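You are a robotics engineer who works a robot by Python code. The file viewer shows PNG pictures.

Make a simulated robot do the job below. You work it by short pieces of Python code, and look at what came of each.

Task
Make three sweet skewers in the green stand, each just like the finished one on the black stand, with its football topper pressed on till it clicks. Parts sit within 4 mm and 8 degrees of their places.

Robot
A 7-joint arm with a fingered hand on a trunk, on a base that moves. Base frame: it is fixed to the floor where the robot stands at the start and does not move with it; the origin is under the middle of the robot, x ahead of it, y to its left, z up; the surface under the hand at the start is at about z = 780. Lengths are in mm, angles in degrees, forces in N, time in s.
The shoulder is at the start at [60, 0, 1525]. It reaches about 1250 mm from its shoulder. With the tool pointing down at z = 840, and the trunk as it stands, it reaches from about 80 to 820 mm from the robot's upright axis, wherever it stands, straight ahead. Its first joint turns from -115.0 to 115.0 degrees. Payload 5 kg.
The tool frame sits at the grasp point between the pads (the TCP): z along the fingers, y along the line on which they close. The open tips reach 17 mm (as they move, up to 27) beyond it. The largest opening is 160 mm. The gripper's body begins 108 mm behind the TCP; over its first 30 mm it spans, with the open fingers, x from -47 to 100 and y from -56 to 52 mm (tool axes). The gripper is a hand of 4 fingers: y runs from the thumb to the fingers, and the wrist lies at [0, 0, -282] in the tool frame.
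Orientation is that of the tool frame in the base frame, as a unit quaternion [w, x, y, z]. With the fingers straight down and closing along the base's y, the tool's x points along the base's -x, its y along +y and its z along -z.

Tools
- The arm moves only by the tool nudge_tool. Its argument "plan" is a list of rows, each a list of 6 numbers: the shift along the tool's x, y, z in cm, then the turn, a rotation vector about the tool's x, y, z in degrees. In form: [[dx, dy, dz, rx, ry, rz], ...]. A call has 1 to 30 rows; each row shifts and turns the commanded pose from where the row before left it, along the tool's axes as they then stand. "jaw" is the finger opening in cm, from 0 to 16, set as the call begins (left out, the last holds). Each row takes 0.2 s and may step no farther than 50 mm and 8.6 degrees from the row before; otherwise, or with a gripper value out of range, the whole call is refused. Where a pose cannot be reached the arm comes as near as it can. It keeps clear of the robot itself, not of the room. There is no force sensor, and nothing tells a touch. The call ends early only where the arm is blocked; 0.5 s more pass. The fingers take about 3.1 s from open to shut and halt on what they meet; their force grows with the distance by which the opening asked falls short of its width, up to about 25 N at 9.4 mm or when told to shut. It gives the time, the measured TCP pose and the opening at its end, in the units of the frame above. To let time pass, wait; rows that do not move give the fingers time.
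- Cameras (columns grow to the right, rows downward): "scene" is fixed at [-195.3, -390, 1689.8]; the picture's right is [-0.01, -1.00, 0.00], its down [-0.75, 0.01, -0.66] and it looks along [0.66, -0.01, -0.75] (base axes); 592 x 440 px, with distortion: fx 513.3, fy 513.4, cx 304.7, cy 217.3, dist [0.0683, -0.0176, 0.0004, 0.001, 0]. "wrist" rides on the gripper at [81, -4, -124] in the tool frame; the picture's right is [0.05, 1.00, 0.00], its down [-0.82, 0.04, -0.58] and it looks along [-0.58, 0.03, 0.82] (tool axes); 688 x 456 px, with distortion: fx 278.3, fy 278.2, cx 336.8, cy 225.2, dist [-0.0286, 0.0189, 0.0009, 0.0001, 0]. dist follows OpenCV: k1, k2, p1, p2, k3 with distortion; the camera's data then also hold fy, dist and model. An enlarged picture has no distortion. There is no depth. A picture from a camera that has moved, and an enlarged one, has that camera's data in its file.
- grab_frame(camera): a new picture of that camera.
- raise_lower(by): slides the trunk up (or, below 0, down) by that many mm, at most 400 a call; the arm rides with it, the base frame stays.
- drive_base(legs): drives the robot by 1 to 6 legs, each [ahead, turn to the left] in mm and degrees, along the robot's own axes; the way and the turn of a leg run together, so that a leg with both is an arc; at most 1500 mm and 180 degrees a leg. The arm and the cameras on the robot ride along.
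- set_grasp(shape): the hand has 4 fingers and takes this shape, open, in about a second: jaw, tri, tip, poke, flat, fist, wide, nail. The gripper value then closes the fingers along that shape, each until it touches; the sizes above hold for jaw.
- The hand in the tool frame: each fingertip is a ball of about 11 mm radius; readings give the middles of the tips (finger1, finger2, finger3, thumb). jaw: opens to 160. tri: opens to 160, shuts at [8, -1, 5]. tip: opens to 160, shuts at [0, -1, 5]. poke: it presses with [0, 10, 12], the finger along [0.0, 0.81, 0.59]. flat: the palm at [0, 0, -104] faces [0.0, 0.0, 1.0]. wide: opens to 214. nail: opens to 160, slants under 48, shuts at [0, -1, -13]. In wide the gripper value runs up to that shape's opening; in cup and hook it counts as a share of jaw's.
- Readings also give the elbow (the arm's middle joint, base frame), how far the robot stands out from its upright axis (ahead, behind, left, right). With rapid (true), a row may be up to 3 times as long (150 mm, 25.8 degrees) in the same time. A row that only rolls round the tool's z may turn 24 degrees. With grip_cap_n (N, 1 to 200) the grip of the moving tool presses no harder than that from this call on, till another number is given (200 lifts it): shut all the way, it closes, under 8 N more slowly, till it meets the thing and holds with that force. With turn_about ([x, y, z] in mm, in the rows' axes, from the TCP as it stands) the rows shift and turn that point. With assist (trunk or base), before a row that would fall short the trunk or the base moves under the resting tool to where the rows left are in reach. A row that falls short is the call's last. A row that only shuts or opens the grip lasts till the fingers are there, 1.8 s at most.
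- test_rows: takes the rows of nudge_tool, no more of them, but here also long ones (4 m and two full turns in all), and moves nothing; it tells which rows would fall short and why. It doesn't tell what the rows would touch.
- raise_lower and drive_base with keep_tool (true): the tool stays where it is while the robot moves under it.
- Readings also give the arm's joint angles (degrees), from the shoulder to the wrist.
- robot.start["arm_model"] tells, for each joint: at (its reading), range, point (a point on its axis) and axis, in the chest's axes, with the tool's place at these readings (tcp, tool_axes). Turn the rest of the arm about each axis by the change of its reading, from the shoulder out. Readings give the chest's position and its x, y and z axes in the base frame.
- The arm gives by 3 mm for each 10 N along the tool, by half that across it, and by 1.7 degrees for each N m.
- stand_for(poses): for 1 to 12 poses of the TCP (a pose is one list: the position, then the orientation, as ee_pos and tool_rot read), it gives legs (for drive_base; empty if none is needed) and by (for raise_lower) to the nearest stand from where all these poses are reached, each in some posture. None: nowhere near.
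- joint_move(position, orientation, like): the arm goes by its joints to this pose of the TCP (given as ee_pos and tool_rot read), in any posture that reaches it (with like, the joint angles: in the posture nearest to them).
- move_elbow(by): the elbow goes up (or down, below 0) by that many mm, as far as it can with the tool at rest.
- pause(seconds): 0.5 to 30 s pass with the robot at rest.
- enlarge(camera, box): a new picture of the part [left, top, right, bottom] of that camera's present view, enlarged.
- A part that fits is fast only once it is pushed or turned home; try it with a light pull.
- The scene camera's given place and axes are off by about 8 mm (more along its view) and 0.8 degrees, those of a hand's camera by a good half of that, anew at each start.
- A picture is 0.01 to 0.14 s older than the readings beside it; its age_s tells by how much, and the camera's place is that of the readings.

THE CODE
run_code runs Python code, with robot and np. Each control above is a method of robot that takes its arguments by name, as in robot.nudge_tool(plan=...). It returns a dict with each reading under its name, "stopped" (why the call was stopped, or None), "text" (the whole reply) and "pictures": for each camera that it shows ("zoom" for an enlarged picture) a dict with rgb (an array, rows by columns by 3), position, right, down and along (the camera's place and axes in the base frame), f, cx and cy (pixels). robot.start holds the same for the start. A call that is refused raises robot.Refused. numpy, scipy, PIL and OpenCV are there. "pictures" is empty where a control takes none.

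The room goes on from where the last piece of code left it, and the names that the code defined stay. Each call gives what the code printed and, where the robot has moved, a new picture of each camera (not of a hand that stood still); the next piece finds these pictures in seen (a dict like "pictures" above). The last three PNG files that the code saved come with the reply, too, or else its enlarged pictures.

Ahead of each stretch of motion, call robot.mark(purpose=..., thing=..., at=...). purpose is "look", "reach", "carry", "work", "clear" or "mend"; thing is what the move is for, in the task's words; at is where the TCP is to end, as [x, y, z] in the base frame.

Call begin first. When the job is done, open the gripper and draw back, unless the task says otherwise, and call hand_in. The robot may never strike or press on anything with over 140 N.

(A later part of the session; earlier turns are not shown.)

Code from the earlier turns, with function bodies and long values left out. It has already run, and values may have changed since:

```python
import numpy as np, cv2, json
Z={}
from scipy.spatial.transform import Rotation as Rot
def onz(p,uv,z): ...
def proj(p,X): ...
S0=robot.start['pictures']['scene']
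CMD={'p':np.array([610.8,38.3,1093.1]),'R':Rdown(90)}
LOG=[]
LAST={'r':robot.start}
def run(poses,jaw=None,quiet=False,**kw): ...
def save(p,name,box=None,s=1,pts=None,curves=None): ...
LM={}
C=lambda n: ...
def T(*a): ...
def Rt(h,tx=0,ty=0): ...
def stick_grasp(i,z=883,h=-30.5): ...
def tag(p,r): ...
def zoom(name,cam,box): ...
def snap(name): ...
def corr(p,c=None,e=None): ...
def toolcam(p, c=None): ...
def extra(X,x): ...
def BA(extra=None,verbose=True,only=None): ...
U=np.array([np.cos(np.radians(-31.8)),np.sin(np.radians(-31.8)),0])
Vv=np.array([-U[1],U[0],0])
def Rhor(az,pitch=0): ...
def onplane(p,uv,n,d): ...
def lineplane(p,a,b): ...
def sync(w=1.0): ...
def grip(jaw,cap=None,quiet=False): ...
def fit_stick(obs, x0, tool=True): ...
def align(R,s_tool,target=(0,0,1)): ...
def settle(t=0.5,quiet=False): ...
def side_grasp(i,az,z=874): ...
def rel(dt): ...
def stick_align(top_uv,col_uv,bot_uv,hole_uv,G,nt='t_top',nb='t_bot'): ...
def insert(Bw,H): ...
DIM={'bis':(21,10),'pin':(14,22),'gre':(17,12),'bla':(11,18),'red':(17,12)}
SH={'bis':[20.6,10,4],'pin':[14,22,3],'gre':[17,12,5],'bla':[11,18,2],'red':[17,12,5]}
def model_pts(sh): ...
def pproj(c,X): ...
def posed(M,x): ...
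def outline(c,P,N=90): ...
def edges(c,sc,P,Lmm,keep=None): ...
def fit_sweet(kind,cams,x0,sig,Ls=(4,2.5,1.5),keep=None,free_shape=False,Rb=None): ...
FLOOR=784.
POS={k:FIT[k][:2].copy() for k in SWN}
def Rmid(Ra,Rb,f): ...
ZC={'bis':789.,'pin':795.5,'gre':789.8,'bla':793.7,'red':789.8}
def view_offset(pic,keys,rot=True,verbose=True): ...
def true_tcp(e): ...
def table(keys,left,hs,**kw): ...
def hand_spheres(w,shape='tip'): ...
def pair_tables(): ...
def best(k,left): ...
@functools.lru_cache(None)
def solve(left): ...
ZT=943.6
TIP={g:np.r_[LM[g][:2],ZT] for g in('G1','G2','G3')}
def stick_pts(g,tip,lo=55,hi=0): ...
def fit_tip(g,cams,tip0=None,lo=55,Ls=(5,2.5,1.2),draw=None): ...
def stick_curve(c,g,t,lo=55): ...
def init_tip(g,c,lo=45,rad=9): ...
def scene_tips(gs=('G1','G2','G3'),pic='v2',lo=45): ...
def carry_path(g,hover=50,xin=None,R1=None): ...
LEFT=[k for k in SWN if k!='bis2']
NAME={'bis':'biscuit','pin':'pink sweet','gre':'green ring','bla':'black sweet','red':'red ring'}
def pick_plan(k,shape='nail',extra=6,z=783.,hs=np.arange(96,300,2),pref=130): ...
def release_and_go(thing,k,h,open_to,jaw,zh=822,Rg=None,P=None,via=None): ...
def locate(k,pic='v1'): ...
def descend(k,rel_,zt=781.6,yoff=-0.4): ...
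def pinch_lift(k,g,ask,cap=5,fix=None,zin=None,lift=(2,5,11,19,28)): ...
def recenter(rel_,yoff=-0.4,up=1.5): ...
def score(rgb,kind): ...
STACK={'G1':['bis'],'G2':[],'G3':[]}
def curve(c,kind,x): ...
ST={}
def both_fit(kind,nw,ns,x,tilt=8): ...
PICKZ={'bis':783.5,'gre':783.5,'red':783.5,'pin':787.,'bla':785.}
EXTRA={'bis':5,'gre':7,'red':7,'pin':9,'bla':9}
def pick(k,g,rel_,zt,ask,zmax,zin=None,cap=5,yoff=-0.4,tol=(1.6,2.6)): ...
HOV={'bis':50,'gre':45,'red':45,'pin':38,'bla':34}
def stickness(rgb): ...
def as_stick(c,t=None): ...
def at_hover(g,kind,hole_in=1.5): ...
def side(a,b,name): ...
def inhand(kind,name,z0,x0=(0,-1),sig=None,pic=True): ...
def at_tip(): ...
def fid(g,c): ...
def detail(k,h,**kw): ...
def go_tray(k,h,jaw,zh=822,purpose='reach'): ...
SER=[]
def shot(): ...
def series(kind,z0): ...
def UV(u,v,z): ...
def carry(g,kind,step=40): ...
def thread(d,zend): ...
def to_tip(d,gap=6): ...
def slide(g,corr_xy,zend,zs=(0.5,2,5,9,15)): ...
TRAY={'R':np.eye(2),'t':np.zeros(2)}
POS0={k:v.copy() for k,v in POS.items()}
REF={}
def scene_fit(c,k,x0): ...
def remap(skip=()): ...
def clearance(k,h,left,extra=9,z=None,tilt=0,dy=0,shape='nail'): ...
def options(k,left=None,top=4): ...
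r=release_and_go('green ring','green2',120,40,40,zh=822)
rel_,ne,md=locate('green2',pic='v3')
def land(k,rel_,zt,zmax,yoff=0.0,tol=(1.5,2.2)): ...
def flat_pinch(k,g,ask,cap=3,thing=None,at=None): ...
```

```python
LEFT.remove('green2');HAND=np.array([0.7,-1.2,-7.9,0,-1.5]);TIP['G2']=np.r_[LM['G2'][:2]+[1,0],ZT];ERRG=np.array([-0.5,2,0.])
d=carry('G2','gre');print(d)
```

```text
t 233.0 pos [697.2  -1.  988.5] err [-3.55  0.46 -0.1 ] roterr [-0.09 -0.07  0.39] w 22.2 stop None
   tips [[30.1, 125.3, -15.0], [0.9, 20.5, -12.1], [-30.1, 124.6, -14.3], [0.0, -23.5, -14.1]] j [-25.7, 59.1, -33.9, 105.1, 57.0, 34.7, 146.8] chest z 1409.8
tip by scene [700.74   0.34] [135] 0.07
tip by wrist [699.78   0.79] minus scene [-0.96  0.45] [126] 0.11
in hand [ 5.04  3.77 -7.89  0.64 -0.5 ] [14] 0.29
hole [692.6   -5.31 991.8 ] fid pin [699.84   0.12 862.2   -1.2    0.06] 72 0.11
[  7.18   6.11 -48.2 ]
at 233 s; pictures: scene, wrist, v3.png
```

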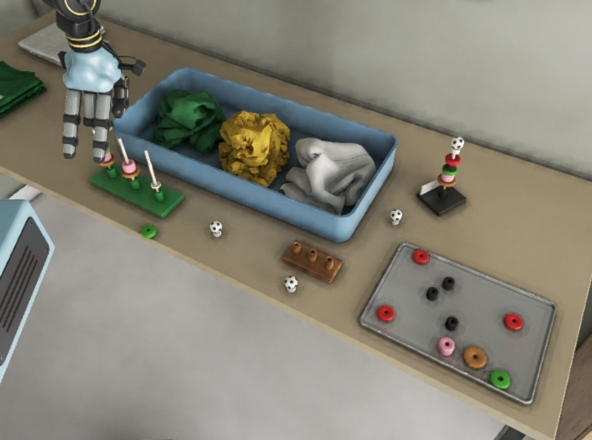

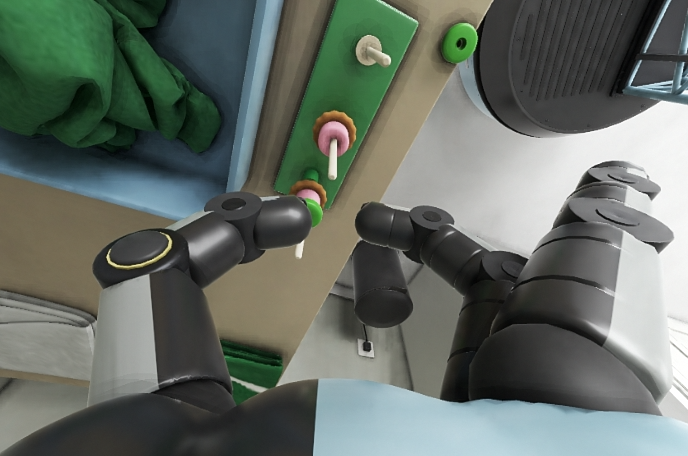

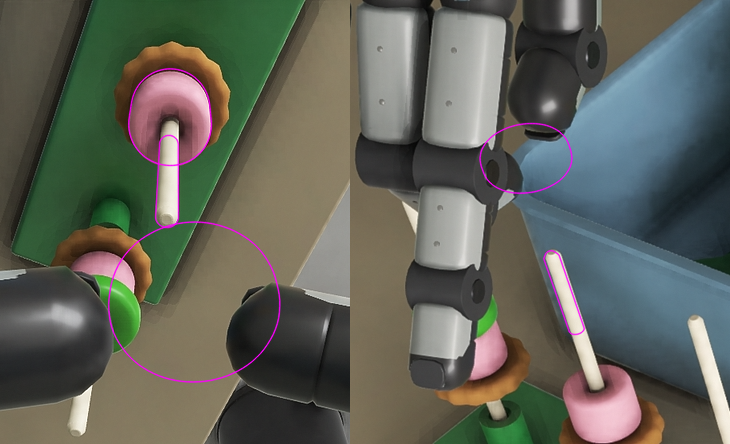

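```python
LEFT.append('green2')
zoom('e_s','scene',[124,212,174,250]);zoom('e_w','wrist',[405,5,520,81]);zoom('e_s2','scene',[80,150,240,270])
cs,cw=C('e_s'),C('e_w');p=onz(C(S0),(149,231),787)
y,sh,ne,md,E=fit_sweet('gre',[cw,cs],[*p,0,0],[5,5,3,5,5],Ls=(5,2.5,1.5));print(y,y[:3]@U,y[:3]@Vv,ne,md);GE=y
```

```text
[563.91 -53.11 786.22   4.59  -1.08] 507.25290884119556 252.0163497863719 [90, 90] 0.32137163190066875
at 233 s; pictures: 397_zoom.png, 398_zoom.png, 399_zoom.png
```

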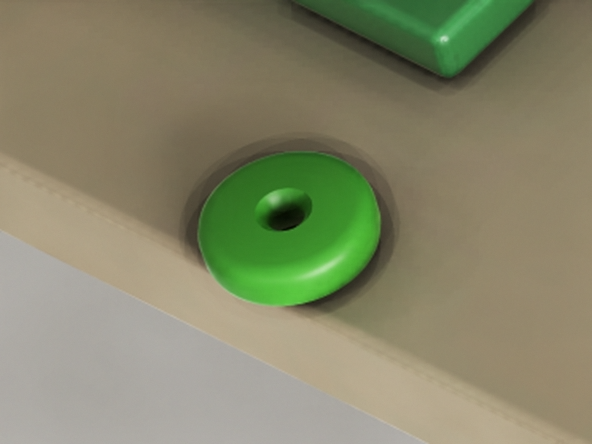

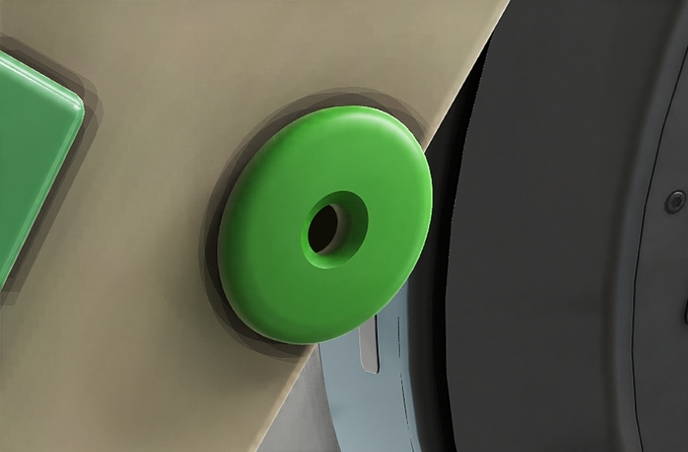

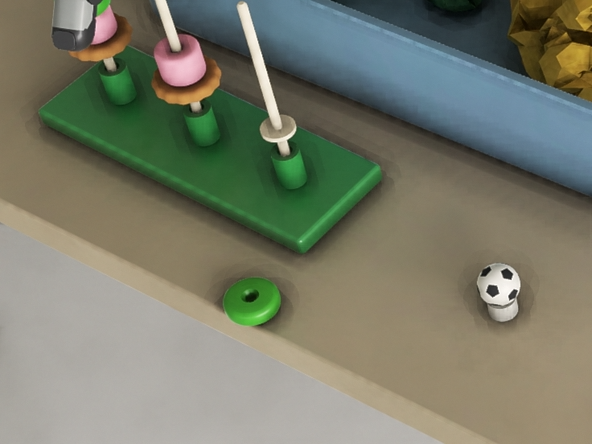

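```python
LEFT.remove('green2');POS['green2']=GE[:2].copy()
remap()
options('black3')
r=go_tray('black3',242,31,zh=826)
if r:
    rel_,ne,md=locate('black3',pic='v3')
```

```text
bis3 [-0.3 -2.3]; pink3 [-0.37 -2.54]; black1 [-0.32 -2.07]; black2 [-0.26 -2.04]; black3 [-0.32 -2.22]; red1 [-0.5  -1.58]; red2 [-0.43 -1.94]; red3 [-0.01 -2.  ]; green3 [-0.28 -2.49]; 
tray turned 0.14 moved [-0.31 -2.13] resid 0.2
black3 ['242:19.1/10.6', '122:5.0/3.8', '300:4.5/4.5', '272:21.6/2.9']
every row is in reach
t 237.6 pos [ 314.9 -687.6  824.9] err [-1.2  -1.55  0.4 ] roterr [ 0.06 -0.25  0.46] w 28.9 stop None
   tips [[30.2, 123.8, -14.0], [0.2, 25.9, -11.4], [-29.6, 124.2, -14.3], [0.2, -28.3, -14.0]] j [61.1, 75.3, -13.0, 79.7, 28.0, 28.1, 27.9] chest z 1409.8
black3 seen at [ 316.69 -689.95] vs map [-0.21 -0.9 ] in tool [ 2.49  1.4  31.2 ] [80] 0.09
at 238 s; pictures: scene, wrist, v3.png
```

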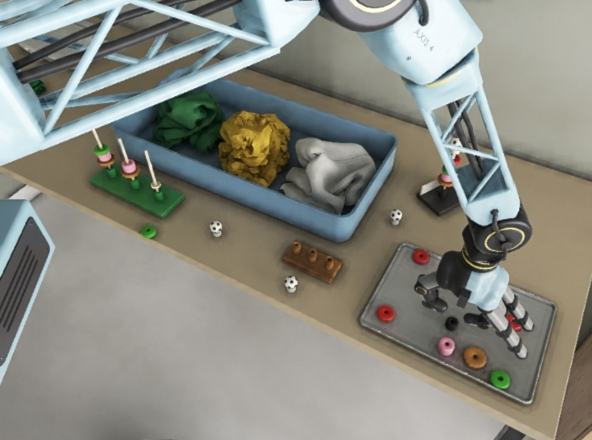

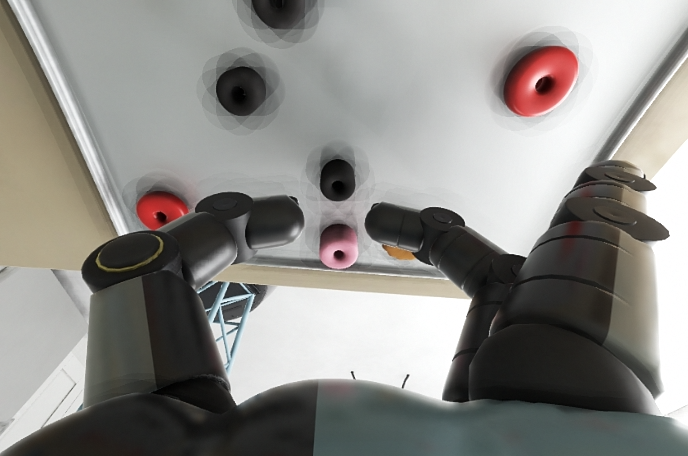

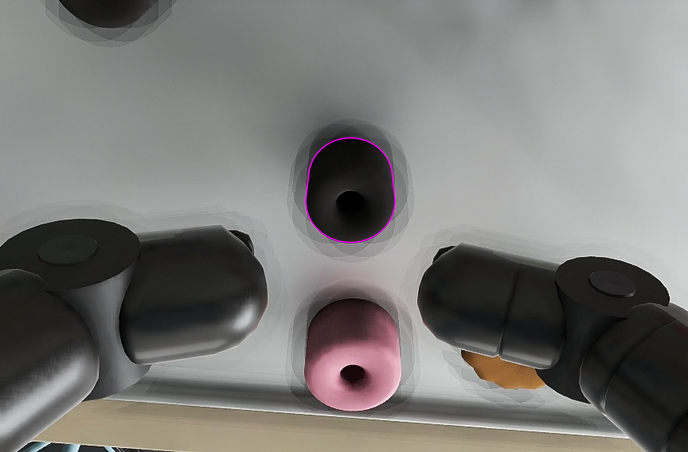

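```python
import inspect
print(CMD['p'],LAST['r']['ee_pos'],HOV)
robot.mark(purpose='reach',thing='black sweet',at=[316.9,-689.0,784])
ok=land('black3',rel_,783.6,785.5,yoff=-0.4);print(ok)
```

```text
[ 316.1  -686.05  824.5 ] [314.9, -687.6, 824.9] {'bis': 50, 'gre': 45, 'red': 45, 'pin': 38, 'bla': 34}
t 239.0 pos [ 319.7 -689.9  784. ] err [ 2.25 -1.09  0.8 ] roterr [ 0.03 -0.36  0.46] w 28.9 stop None
   tips [[30.2, 123.8, -14.0], [0.2, 25.9, -11.4], [-29.6, 124.2, -14.3], [0.2, -28.3, -14.0]] j [61.3, 80.0, -12.8, 75.2, 28.3, 27.8, 28.6] chest z 1409.2
black3 seen at [ 316.24 -688.86] vs map [-0.66  0.19] in tool [-3.52  0.56 -9.65] [69] 0.07
t 239.7 pos [ 315.4 -690.   782.6] err [ 1.51 -2.   -0.6 ] roterr [ 0.03 -0.36  0.46] w 28.9 stop None
   tips [[30.2, 123.8, -14.0], [0.2, 25.9, -11.4], [-29.6, 124.2, -14.3], [0.2, -28.3, -14.0]] j [61.6, 79.8, -12.6, 75.6, 28.3, 27.4, 28.2] chest z 1409.2
black3 seen at [ 316.36 -689.86] vs map [-0.53 -0.81] in tool [  0.67  -0.6  -10.94] [68] 0.07
True
at 240 s; pictures: scene, wrist, v2.png
```

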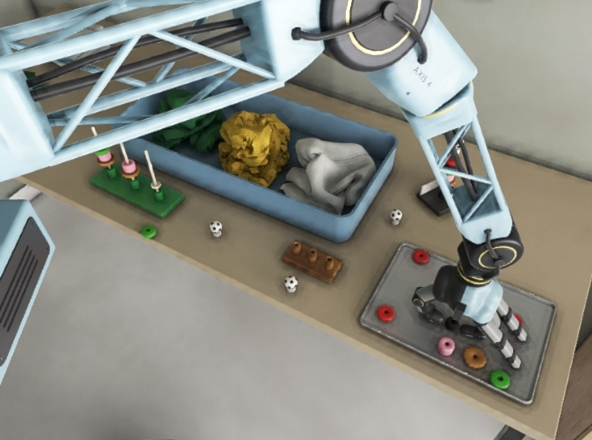

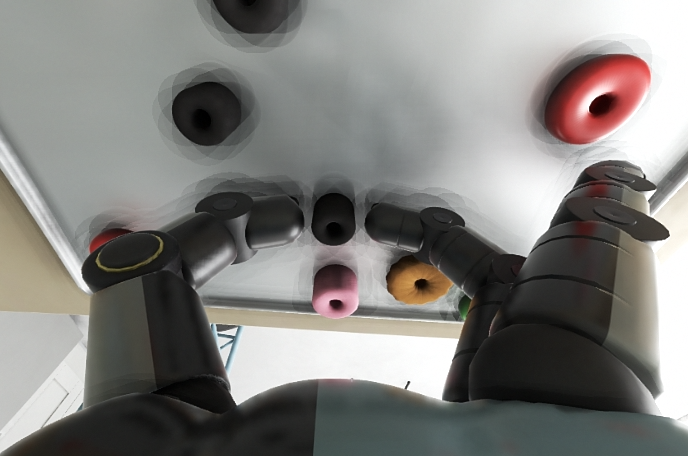

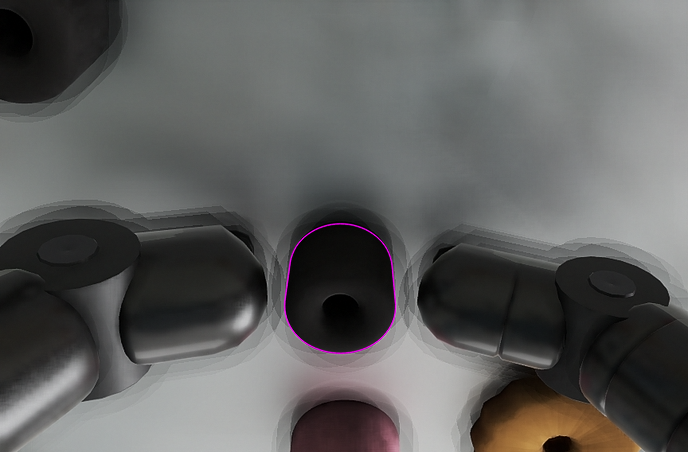

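```python
HAND=pinch_lift('black3','G1',11,5,zin=-11);LEFT.remove('black3')
```

```text
t 241.0 pos [ 314.3 -691.4  784.6] err [ 0.41 -3.4   1.4 ] roterr [-0.61 -0.08  0.57] w 17.9 stop None
   tips [[29.6, 115.0, -7.5], [-0.4, 17.1, -11.2], [-30.3, 116.0, -7.8], [0.5, -22.0, -13.7]] j [61.4, 79.7, -12.8, 75.9, 28.3, 26.9, 28.3] chest z 1409.3
t 242.5 pos [ 316.  -689.4  812.3] err [ 2.11 -1.4   1.1 ] roterr [-0.19 -0.31  0.34] w 17.0 stop None
   tips [[30.8, 111.3, -3.4], [-0.4, 17.1, -11.2], [-30.3, 101.1, 1.5], [0.5, -22.0, -13.7]] j [61.3, 76.7, -12.8, 78.5, 28.1, 27.8, 28.0] chest z 1409.2
in hand [  0.99  -1.   -11.04  -0.26   1.21] [52] 0.11
at 242 s; pictures: scene, wrist, v1.png
```

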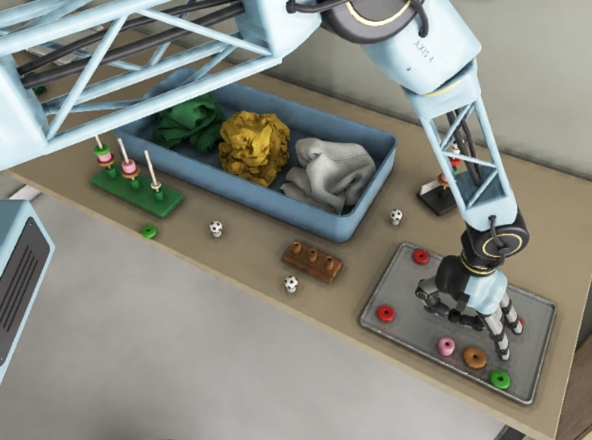

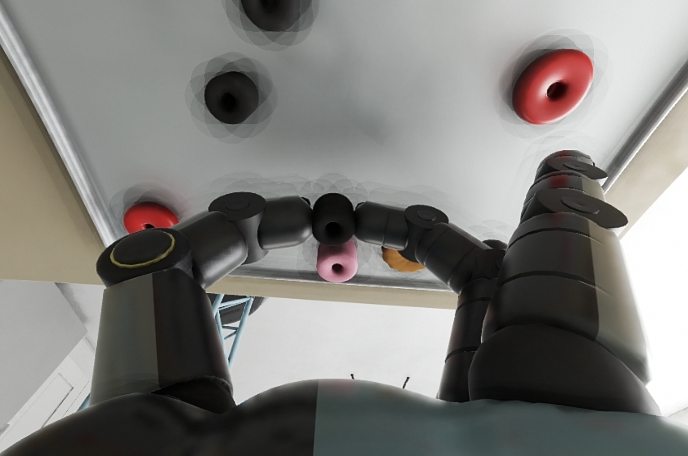

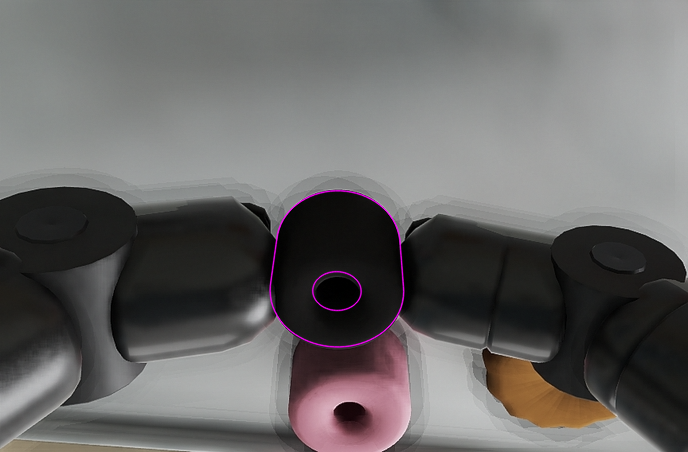

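```python
robot.mark(purpose='carry',thing='black sweet',at=[*LM['G1'][:2].tolist(),888])
d=carry('G1','bla');print(d,ST['agree'])
```

```text
t 247.9 pos [738.3  69.2 978.5] err [-4.54  2.56  0.9 ] roterr [-0.16  0.02  0.39] w 17.0 stop None
   tips [[30.8, 111.3, -3.4], [-0.4, 17.1, -11.2], [-31.0, 100.1, 2.0], [0.5, -22.0, -13.7]] j [-30.5, 62.5, -34.1, 97.7, 53.8, 37.7, 157.5] chest z 1410.5
tip by scene [740.61  68.56] [137] 0.04
tip by wrist [740.78  68.34] minus scene [ 0.17 -0.23] [128] 0.18
in hand [  2.07  -1.22 -12.44   0.23  -0.06] [62] 0.08
hole [738.99  67.07 983.46] fid gre [740.22  66.46 879.2    0.05  -0.01] 72 0.15
[  1.84   1.49 -39.86] 0.2837516115684807
at 248 s; pictures: scene, wrist, v3.png
```

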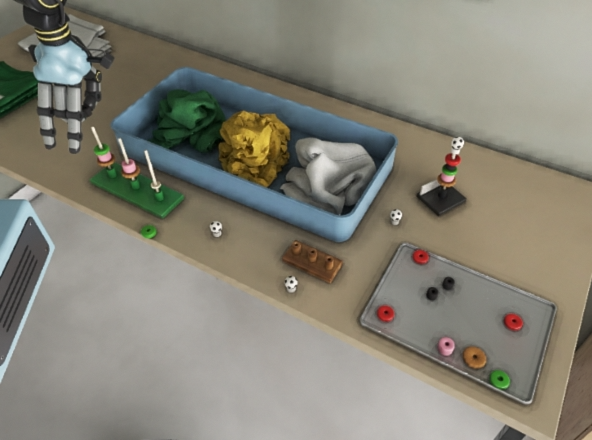

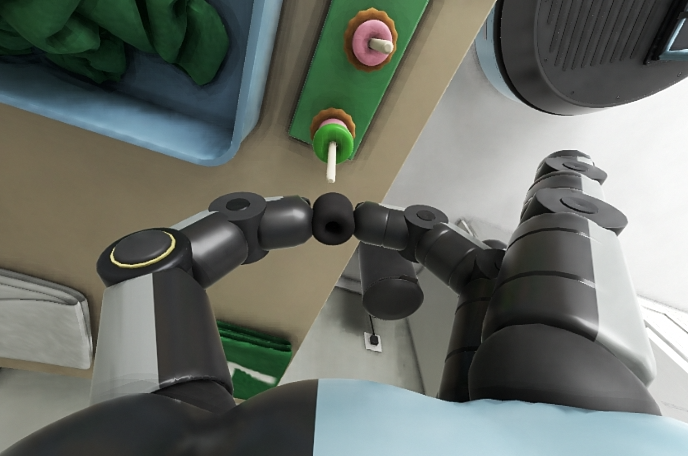

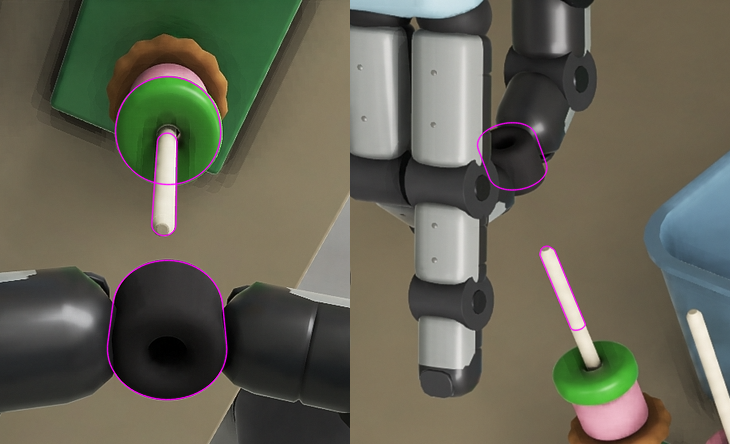

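```python
x=inhand('bla','hw',-11.04,x0=HAND[:2],sig=(4,4,0.005,1.0,1.0),pic=None)
ax=Rot.from_rotvec(np.radians([x[3],x[4],0])).as_matrix()[:,2];hole=x[:3]+ax*7.5;cw=C('hw');Xw=cw['tp']+cw['tR']@hole
ST.update(hole=hole,x=x,Xw=Xw);d=TIP['G1']-Xw;print(d)
r=thread(d,886.5)
```

```text
in hand [  1.05  -1.2  -11.04   0.08   3.27] [61] 0.13
[  1.76   0.91 -38.48]
t 249.4 pos [737.1  69.4 946.9] err [-5.23  1.08  0.82] roterr [-0.09 -0.07  0.39] w 17.0 stop None
   tips [[30.8, 111.3, -3.4], [-0.4, 17.1, -11.2], [-31.0, 100.1, 2.0], [0.5, -22.0, -13.7]] j [-29.3, 65.1, -32.2, 96.3, 55.3, 35.9, 156.7] chest z 1410.5
by readings [ 2.6   0.65 -6.68] by sight [ 1.24 -0.48 -6.68] 81 0.18
left over [ 1.65 -0.14 -6.68]
t 251.7 pos [740.7  66.8 886.6] err [-2.85  0.77  0.92] roterr [-0.16  0.02  0.39] w 17.0 stop None
   tips [[30.8, 111.3, -3.4], [-0.4, 17.1, -11.2], [-31.0, 100.1, 2.0], [0.5, -22.0, -13.7]] j [-26.9, 70.5, -29.3, 92.8, 57.4, 33.1, 155.3] chest z 1410.5
at 252 s; pictures: scene, wrist, v2.png, v1.png
```

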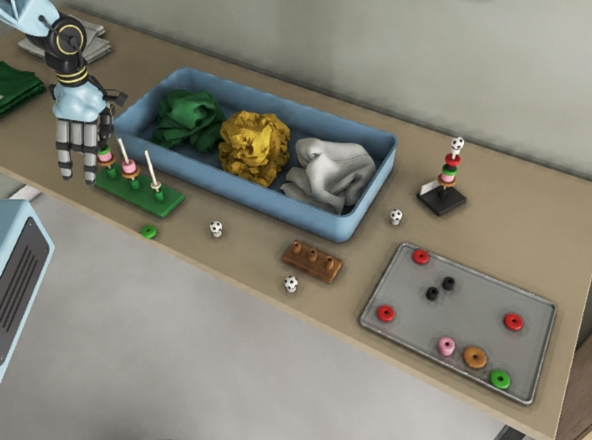

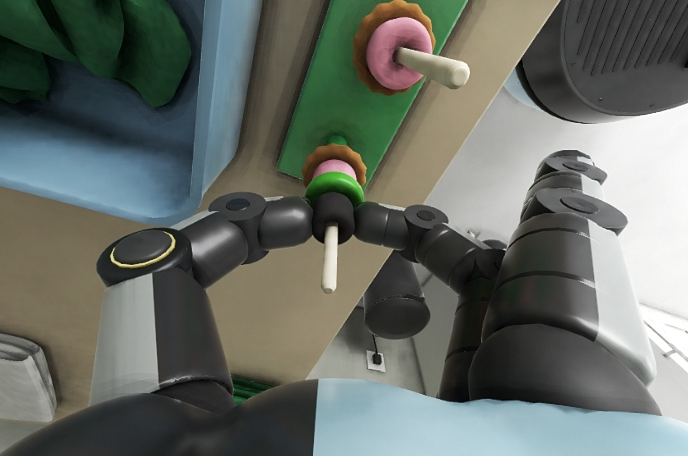

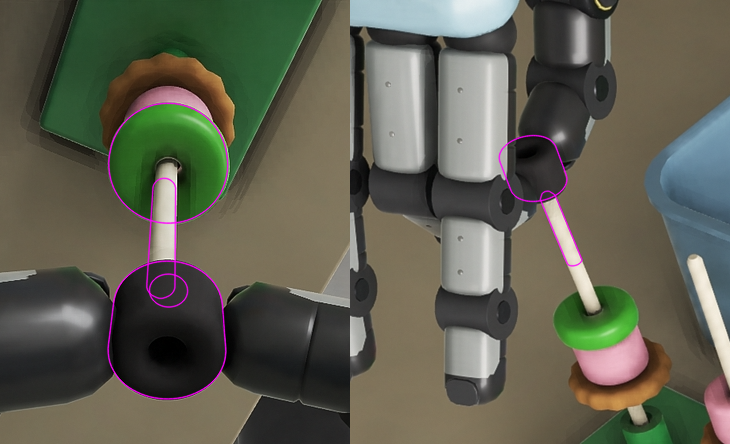

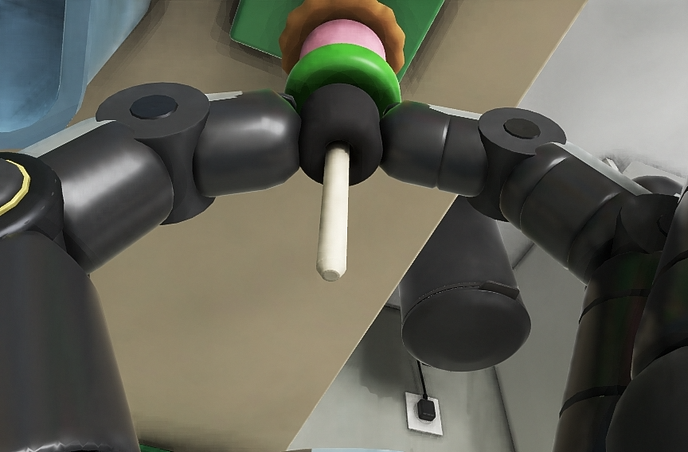

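```python
STACK['G1'].append('bla');print(EXTRA,PICKZ,DIM)
remap()
for k in LEFT: options(k)
```

```text
{'bis': 5, 'gre': 6, 'red': 6, 'pin': 8, 'bla': 8} {'bis': 783.5, 'gre': 783.5, 'red': 783.5, 'pin': 787.0, 'bla': 785.0} {'bis': (21, 10), 'pin': (14, 22), 'gre': (16.7, 12), 'bla': (11, 18), 'red': (16.7, 12)}
bis3 [-0.28 -2.31]; pink3 [-0.63 -2.42]; black1 [-0.3  -2.07]; black2 [-0.23 -2.03]; red1 [-0.5  -1.57]; red2 [-0.38 -1.95]; red3 [-0.01 -1.95]; green3 [-0.27 -2.47]; 
tray turned 0.14 moved [-0.32 -2.1 ] resid 0.2
bis3 ['98:-0.3/4.7', '194:-2.6/17.4', '276:-2.9/0.8', '114:-4.5/30.0']
pink3 ['208:1.7/2.9', '100:-0.7/17.5', '224:-0.7/-0.2', '274:-0.7/2.3']
black1 ['192:11.4/9.0', '232:13.7/6.2', '262:5.3/3.3', '170:3.9/5.7']
black2 ['244:16.8/15.7', '228:24.0/6.9', '260:8.4/6.3', '180:14.0/-1.8']
red1 ['260:-3.8/-3.2', '220:-3.8/14.3', '244:-4.4/6.5', '94:-6.7/23.1']
red2 ['108:-0.2/50.1', '184:-1.6/28.4', '124:-2.9/38.0', '288:-3.4/1.0']
red3 ['294:20.2/20.8', '274:9.4/10.2', '206:9.3/10.5', '182:20.3/7.3']
green3 ['252:-2.3/38.3', '268:-6.7/24.1', '94:-7.6/14.7', '236:-7.6/42.9']
at 252 s; pictures: 424_zoom.png
```

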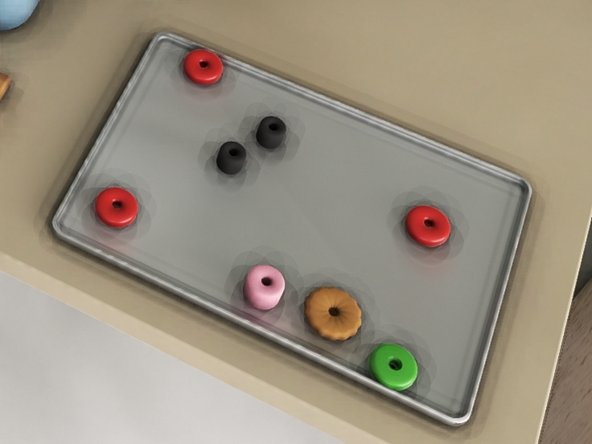

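```python
r=release_and_go('black sweet','red3',182,31,40)
rel_,ne,md=locate('red3')
uv=proj(C(S0),np.r_[LM['G2'][:2],880]);zoom('st','scene',[uv[0]-70,uv[1]-55,uv[0]+70,uv[1]+55]);save(Z['st'],'v2')
```

```text
t 259.8 pos [ 322.4 -810.4  820.7] err [ 0.9  -1.91  0.2 ] roterr [ 0.08 -0.08  0.27] w 36.5 stop None
   tips [[30.6, 122.2, -11.6], [0.3, 29.7, -11.3], [-30.1, 123.9, -15.0], [0.3, -31.6, -13.9]] j [58.5, 89.3, -32.2, 51.0, 44.6, 49.5, 85.9] chest z 1409.8
red3 seen at [ 321.74 -812.99] vs map [-0.56 -1.5 ] in tool [ 2.75  0.86 31.13] [90] 0.2
at 260 s; pictures: scene, wrist, v1.png, v2.png
```

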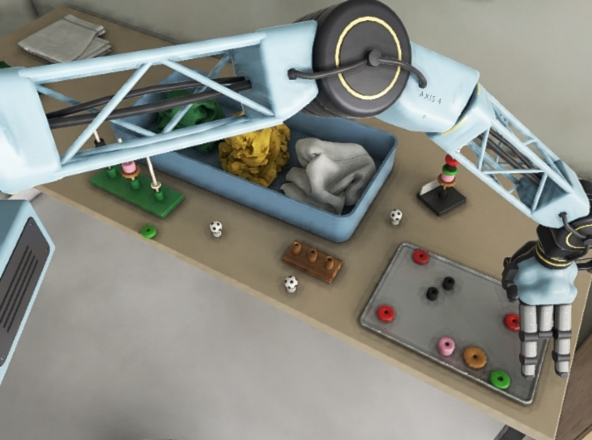

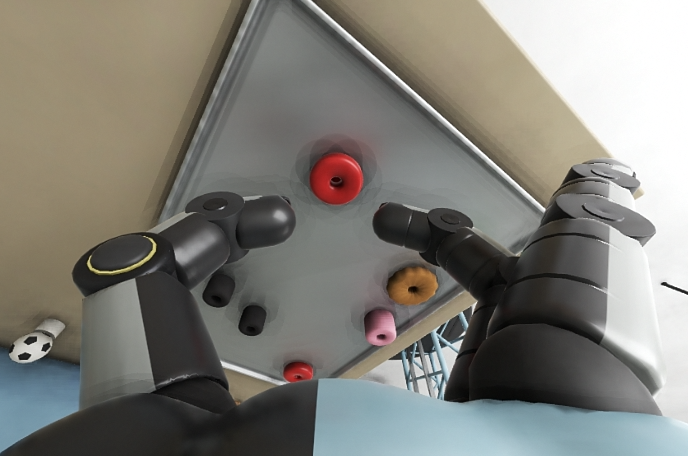

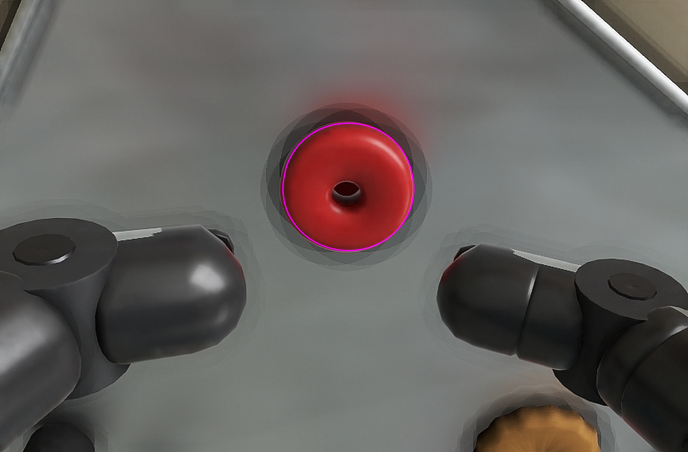

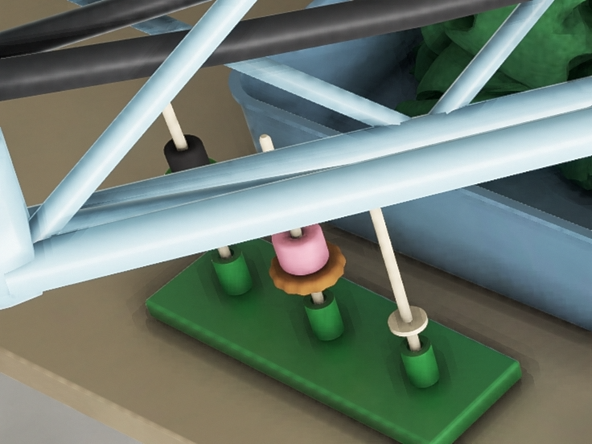

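```python
ok=land('red3',rel_,785.2,786.3,yoff=-0.6);print(ok)
```

```text
t 261.3 pos [ 322.6 -814.3  785.4] err [ 2.46 -3.01  0.4 ] roterr [ 0.   -0.16  0.27] w 36.5 stop None
   tips [[30.6, 122.2, -11.6], [0.3, 29.7, -11.3], [-30.1, 123.9, -15.0], [0.3, -31.6, -13.9]] j [60.0, 93.8, -32.3, 45.0, 44.3, 49.8, 87.9] chest z 1409.8
red3 seen at [ 322.67 -812.38] vs map [ 0.37 -0.89] in tool [-1.98 -0.12 -4.44] [82] 0.22
t 262.0 pos [ 321.9 -811.8  785.4] err [ 2.31 -2.47  0.4 ] roterr [ 0.   -0.16  0.27] w 36.5 stop None
   tips [[30.6, 122.2, -11.6], [0.3, 29.7, -11.3], [-30.1, 123.9, -15.0], [0.3, -31.6, -13.9]] j [59.7, 93.4, -32.1, 46.1, 44.4, 49.3, 87.5] chest z 1409.8
red3 seen at [ 322.22 -812.39] vs map [-0.08 -0.9 ] in tool [ 0.71 -0.31 -4.24] [82] 0.22
True
at 262 s; pictures: scene, wrist, v2.png
```

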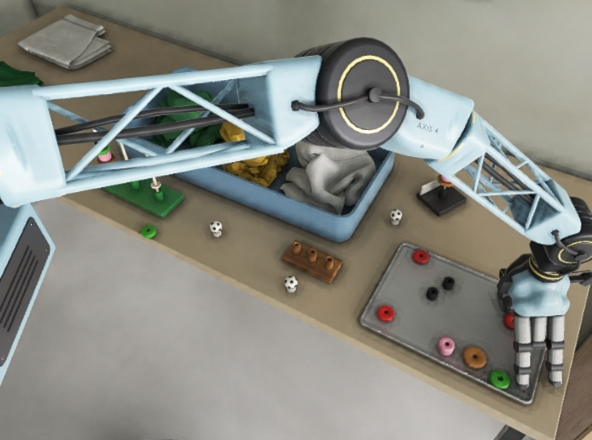

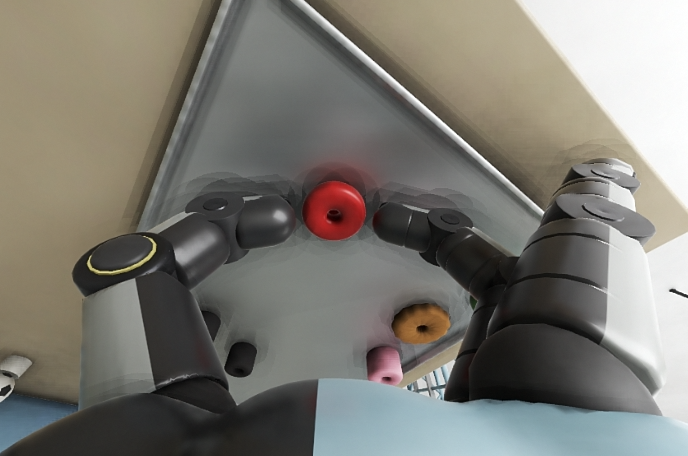

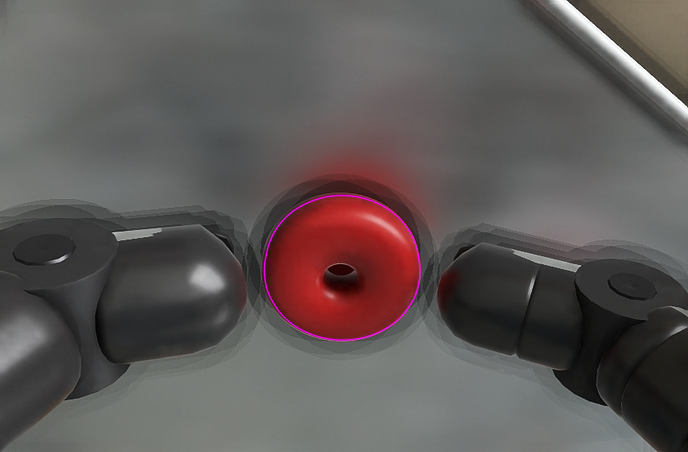

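```python
HAND=flat_pinch('red3','G1',21,cap=3);print(HAND)
```

```text
262.0 z 785.4 w 36.5 [[30.6, 122.2, -11.6], [0.3, 29.7, -11.3], [-30.1, 123.9, -15.0], [0.3, -31.6, -13.9]] fit [ 1.77 -0.45 -5.84  0.68 -0.14] | z fixed [ 2.47 -0.52] [86]
263.1 z 785.3 w 28.3 [[29.6, 118.3, -8.9], [-0.5, 24.0, -11.9], [-30.4, 117.5, -10.2], [0.6, -28.1, -13.7]] fit [ 0.63 -0.98 -4.1   2.25 -3.09] | z fixed [ 2.37 -1.05] [79]
264.9 z 804.1 w 26.8 [[30.1, 110.4, -3.9], [-0.7, 22.5, -12.1], [-30.5, 110.4, -4.1], [0.0, -26.6, -14.0]] fit [ 1.82 -0.99 -3.26  0.44 -2.03] | z fixed [ 3.97 -1.14] [84]
265.7 z 803.6 w 26.8 [[30.1, 110.4, -3.9], [-0.7, 22.5, -12.1], [-30.5, 110.4, -4.1], [0.0, -26.6, -14.0]] fit [ 1.83 -1.   -3.28  0.7  -1.91] | z fixed [ 3.96 -1.15] [84]
[ 1.93 -1.01 -3.45  0.59 -1.62]
at 266 s; pictures: scene, wrist, v1.png
```

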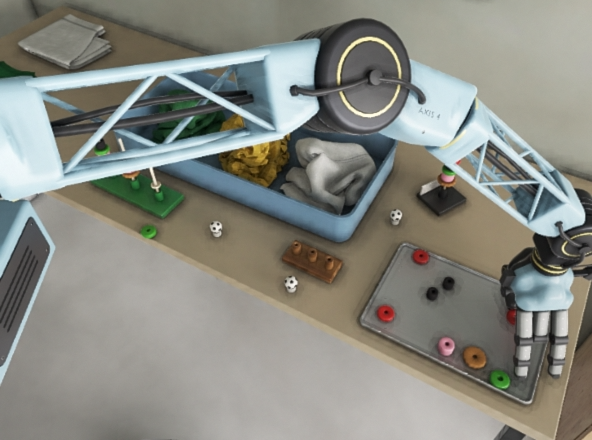

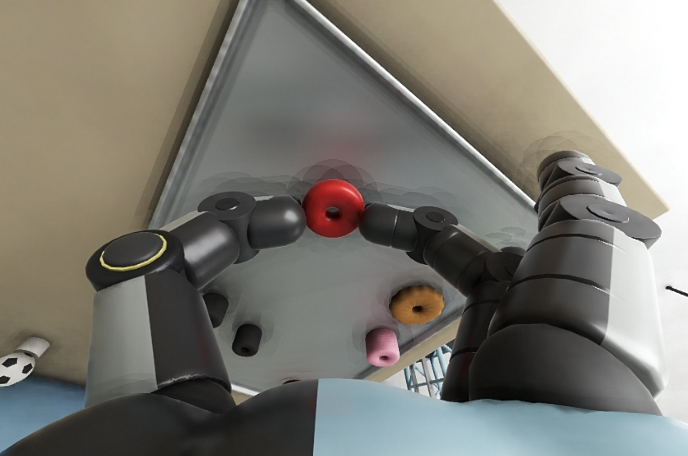

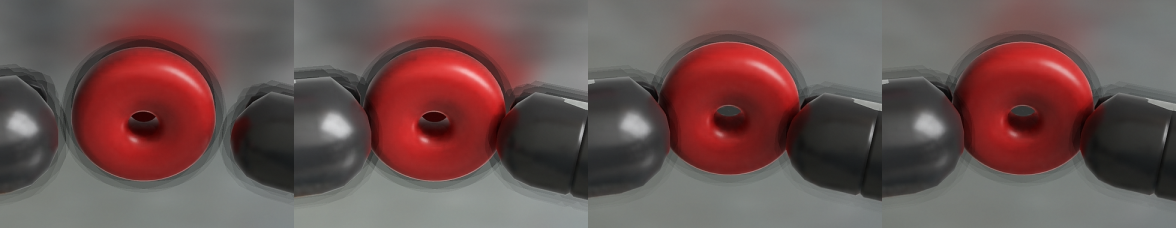

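```python
zoom('a','wrist',[285,170,385,240]);save(Z['a'],'v1',s=1.5)
uv=proj(C(S0),np.array(LAST['r']['ee_pos']));zoom('b','scene',[uv[0]-40,uv[1]-35,uv[0]+40,uv[1]+25]);save(Z['b'],'v2',s=1.3)
print([ (k,type(v)) for k,v in Z.items()][-40:])
```

```text
[('ac_w', <class 'dict'>), ('ad_w', <class 'dict'>), ('ad_all', <class 'dict'>), ('ae_all', <class 'dict'>), ('ae_w', <class 'dict'>), ('af_w', <class 'dict'>), ('af_all', <class 'dict'>), ('ag_w', <class 'dict'>), ('ah_w', <class 'dict'>), ('tips_s', <class 'dict'>), ('ai_w', <class 'dict'>), ('ai_s', <class 'dict'>), ('aj_w', <class 'dict'>), ('aj_s', <class 'dict'>), ('ak_w', <class 'dict'>), ('ak_s', <class 'dict'>), ('al_w', <class 'dict'>), ('al_s', <class 'dict'>), ('loc', <class 'dict'>), ('held', <class 'dict'>), ('hw', <class 'dict'>), ('hs', <class 'dict'>), ('tw', <class 'dict'>), ('ts', <class 'dict'>), ('on', <class 'dict'>), ('b2s', <class 'dict'>), ('b2w', <class 'dict'>), ('gr_all', <class 'dict'>), ('tray2', <class 'dict'>), ('tray3', <class 'dict'>), ('g3z', <class 'dict'>), ('r3z', <class 'dict'>), ('pre', <class 'dict'>), ('trayN', <class 'dict'>), ('e_s', <class 'dict'>), ('e_w', <class 'dict'>), ('e_s2', <class 'dict'>), ('st', <class 'dict'>), ('a', <class 'dict'>), ('b', <class 'dict'>)]
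at 266 s; pictures: v1.png, v2.png
```

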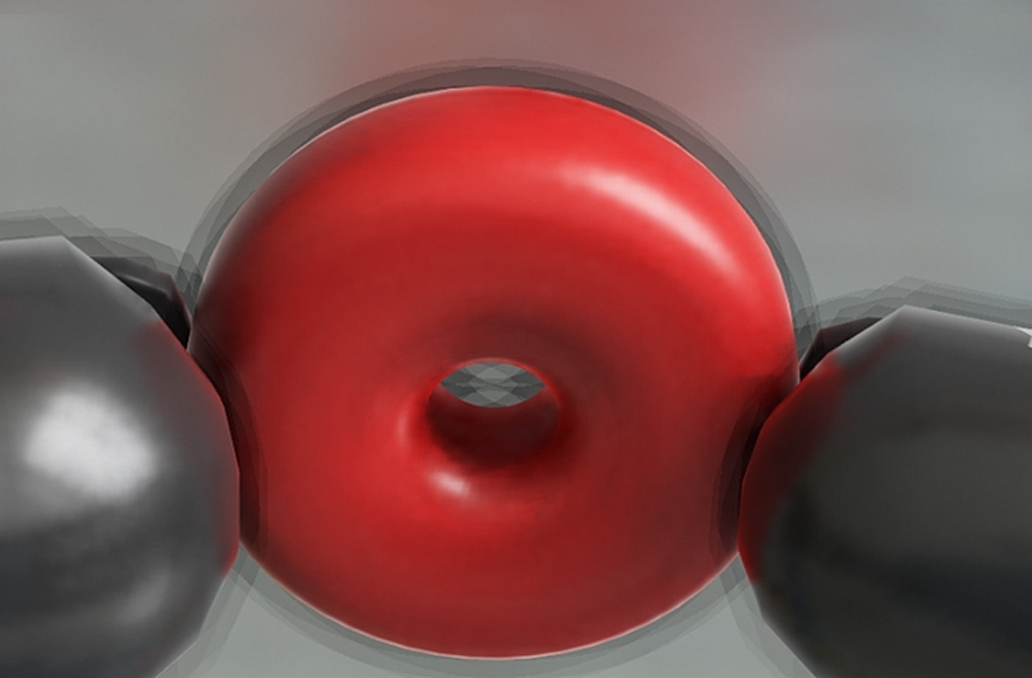

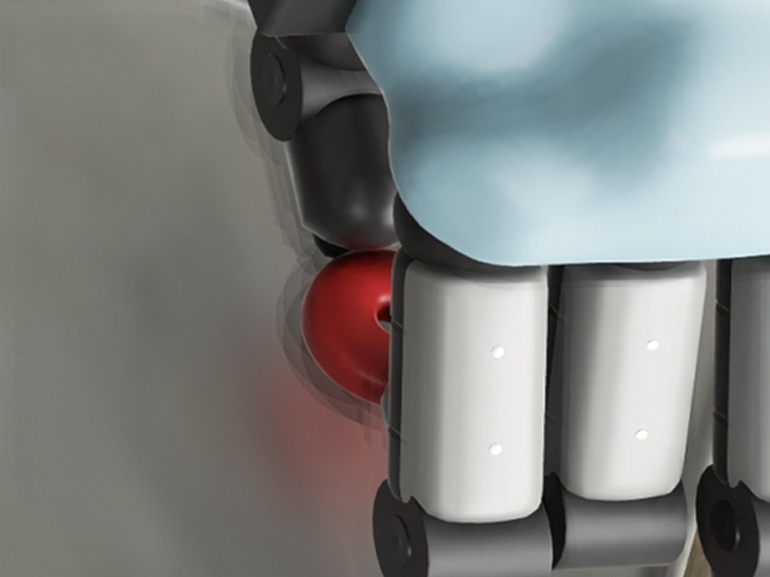

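```python
zoom('aw','wrist',[255,130,415,270])
y,ax=both_fit('red','aw','b',HAND)
for r,p,R in LOG[-400:]:
    if 22<r['gripper_width']<31 and r['t']>150: print(r['t'],r['ee_pos'][2],r['gripper_width'],r['fingertips'][1],r['fingertips'][3])
```

```text
both [ 324.32 -811.54  803.98    6.34   -3.14] [84, 44] 0.16 in tool [ 0.22 -0.79 -0.52] up in tool [ 0.11  0.06 -0.99]
169.1 783.4 23.1 [-0.4, 20.5, -11.3] [-0.4, -26.7, -13.4]
170.5 811.6 22.6 [-0.4, 20.5, -11.3] [-0.4, -26.7, -13.4]
190.5 808.6 28.2 [-0.4, 22.6, -11.8] [0.4, -27.4, -13.5]
204.9 798.1 25.3 [-0.4, 21.4, -11.8] [-0.3, -26.4, -13.7]
212.6 989.7 25.2 [-0.4, 21.4, -11.8] [-0.7, -26.7, -14.6]
214.1 945.6 24.3 [-0.4, 21.4, -11.8] [-0.7, -26.7, -14.6]
217.0 880.8 24.3 [-0.4, 21.4, -11.8] [-0.7, -26.7, -14.6]
227.5 799.3 29.8 [0.7, 23.9, -12.2] [0.2, -28.1, -14.7]
233.0 988.5 22.2 [0.9, 20.5, -12.1] [0.0, -23.5, -14.1]
237.6 824.9 28.9 [0.2, 25.9, -11.4] [0.2, -28.3, -14.0]
239.0 784.0 28.9 [0.2, 25.9, -11.4] [0.2, -28.3, -14.0]
239.7 782.6 28.9 [0.2, 25.9, -11.4] [0.2, -28.3, -14.0]
253.4 886.4 30.6 [-0.2, 26.0, -11.1] [0.0, -28.2, -13.9]
254.7 983.1 30.6 [-0.2, 26.0, -11.1] [0.0, -28.2, -13.9]
263.1 785.3 28.3 [-0.5, 24.0, -11.9] [0.6, -28.1, -13.7]
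264.9 804.1 26.8 [-0.7, 22.5, -12.1] [0.0, -26.6, -14.0]
at 266 s; pictures: v1.png, v2.png
```

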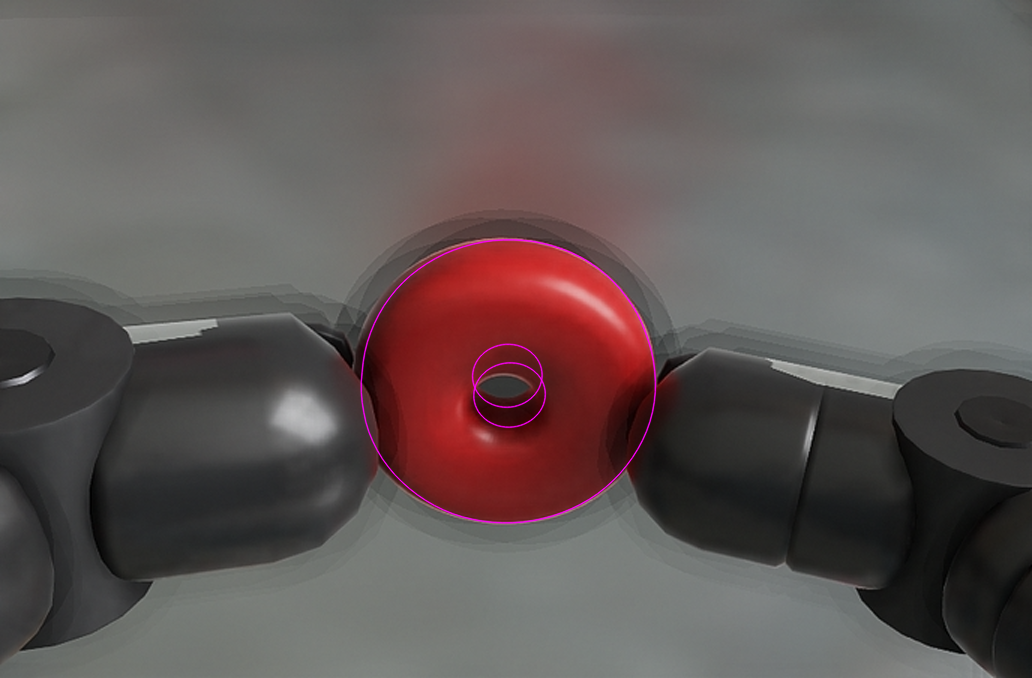

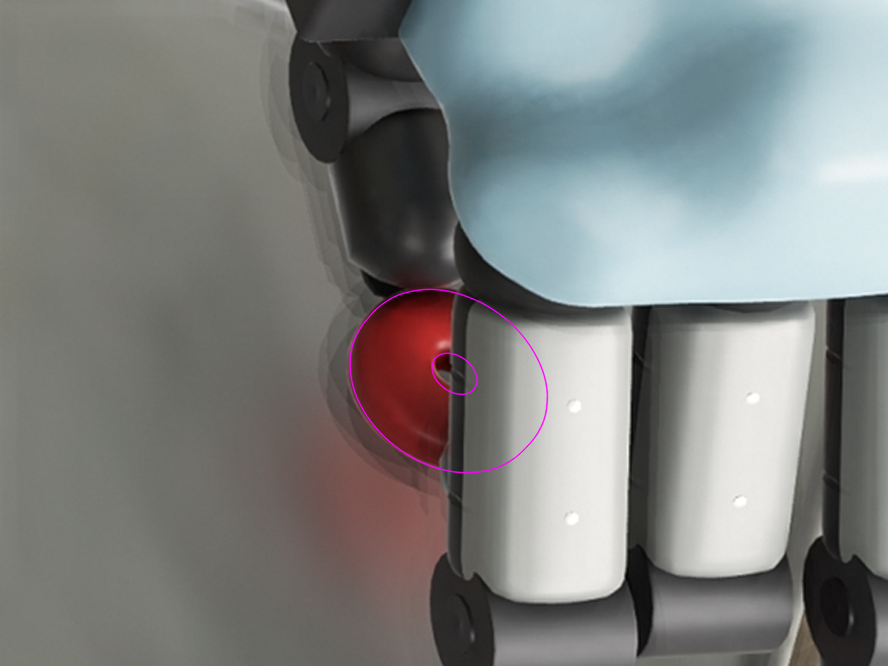

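```python
R=CMD['R'];P=CMD['p'].copy();z0=LAST['r']['ee_pos'][2];D=z0-784.8
robot.mark(purpose='mend',thing='red ring sweet',at=[322,-812,785])
SER.clear();shot()
run([(P-[0,0,D*f],R) for f in (0.3,0.6,0.8,0.92,1,1,1)],grip_cap_n=2);shot()
series('red',-7)
```

```text
t 267.3 pos [ 322.5 -811.5  785.7] err [ 2.91 -2.17  2.5 ] roterr [-0.16 -0.    0.43] w 26.7 stop None
   tips [[29.6, 115.7, -7.4], [-0.7, 22.5, -12.1], [-29.8, 116.8, -7.8], [0.0, -26.6, -14.0]] j [59.6, 93.4, -32.0, 46.0, 44.1, 49.3, 87.8] chest z 1409.8
265.7 z 803.6 w 26.8 [[30.1, 110.4, -3.9], [-0.7, 22.5, -12.1], [-30.5, 110.4, -4.1], [0.0, -26.6, -14.0]] fit [ 1.86 -1.   -3.34  0.38 -1.83] | z fixed [ 3.97 -1.16] [84]
267.3 z 785.7 w 26.7 [[29.6, 115.7, -7.4], [-0.7, 22.5, -12.1], [-29.8, 116.8, -7.8], [0.0, -26.6, -14.0]] fit [ 0.59 -0.73 -2.38  2.01 -5.21] | z fixed [ 3.29 -0.49] [78]
at 267 s; pictures: scene, wrist, v1.png
```

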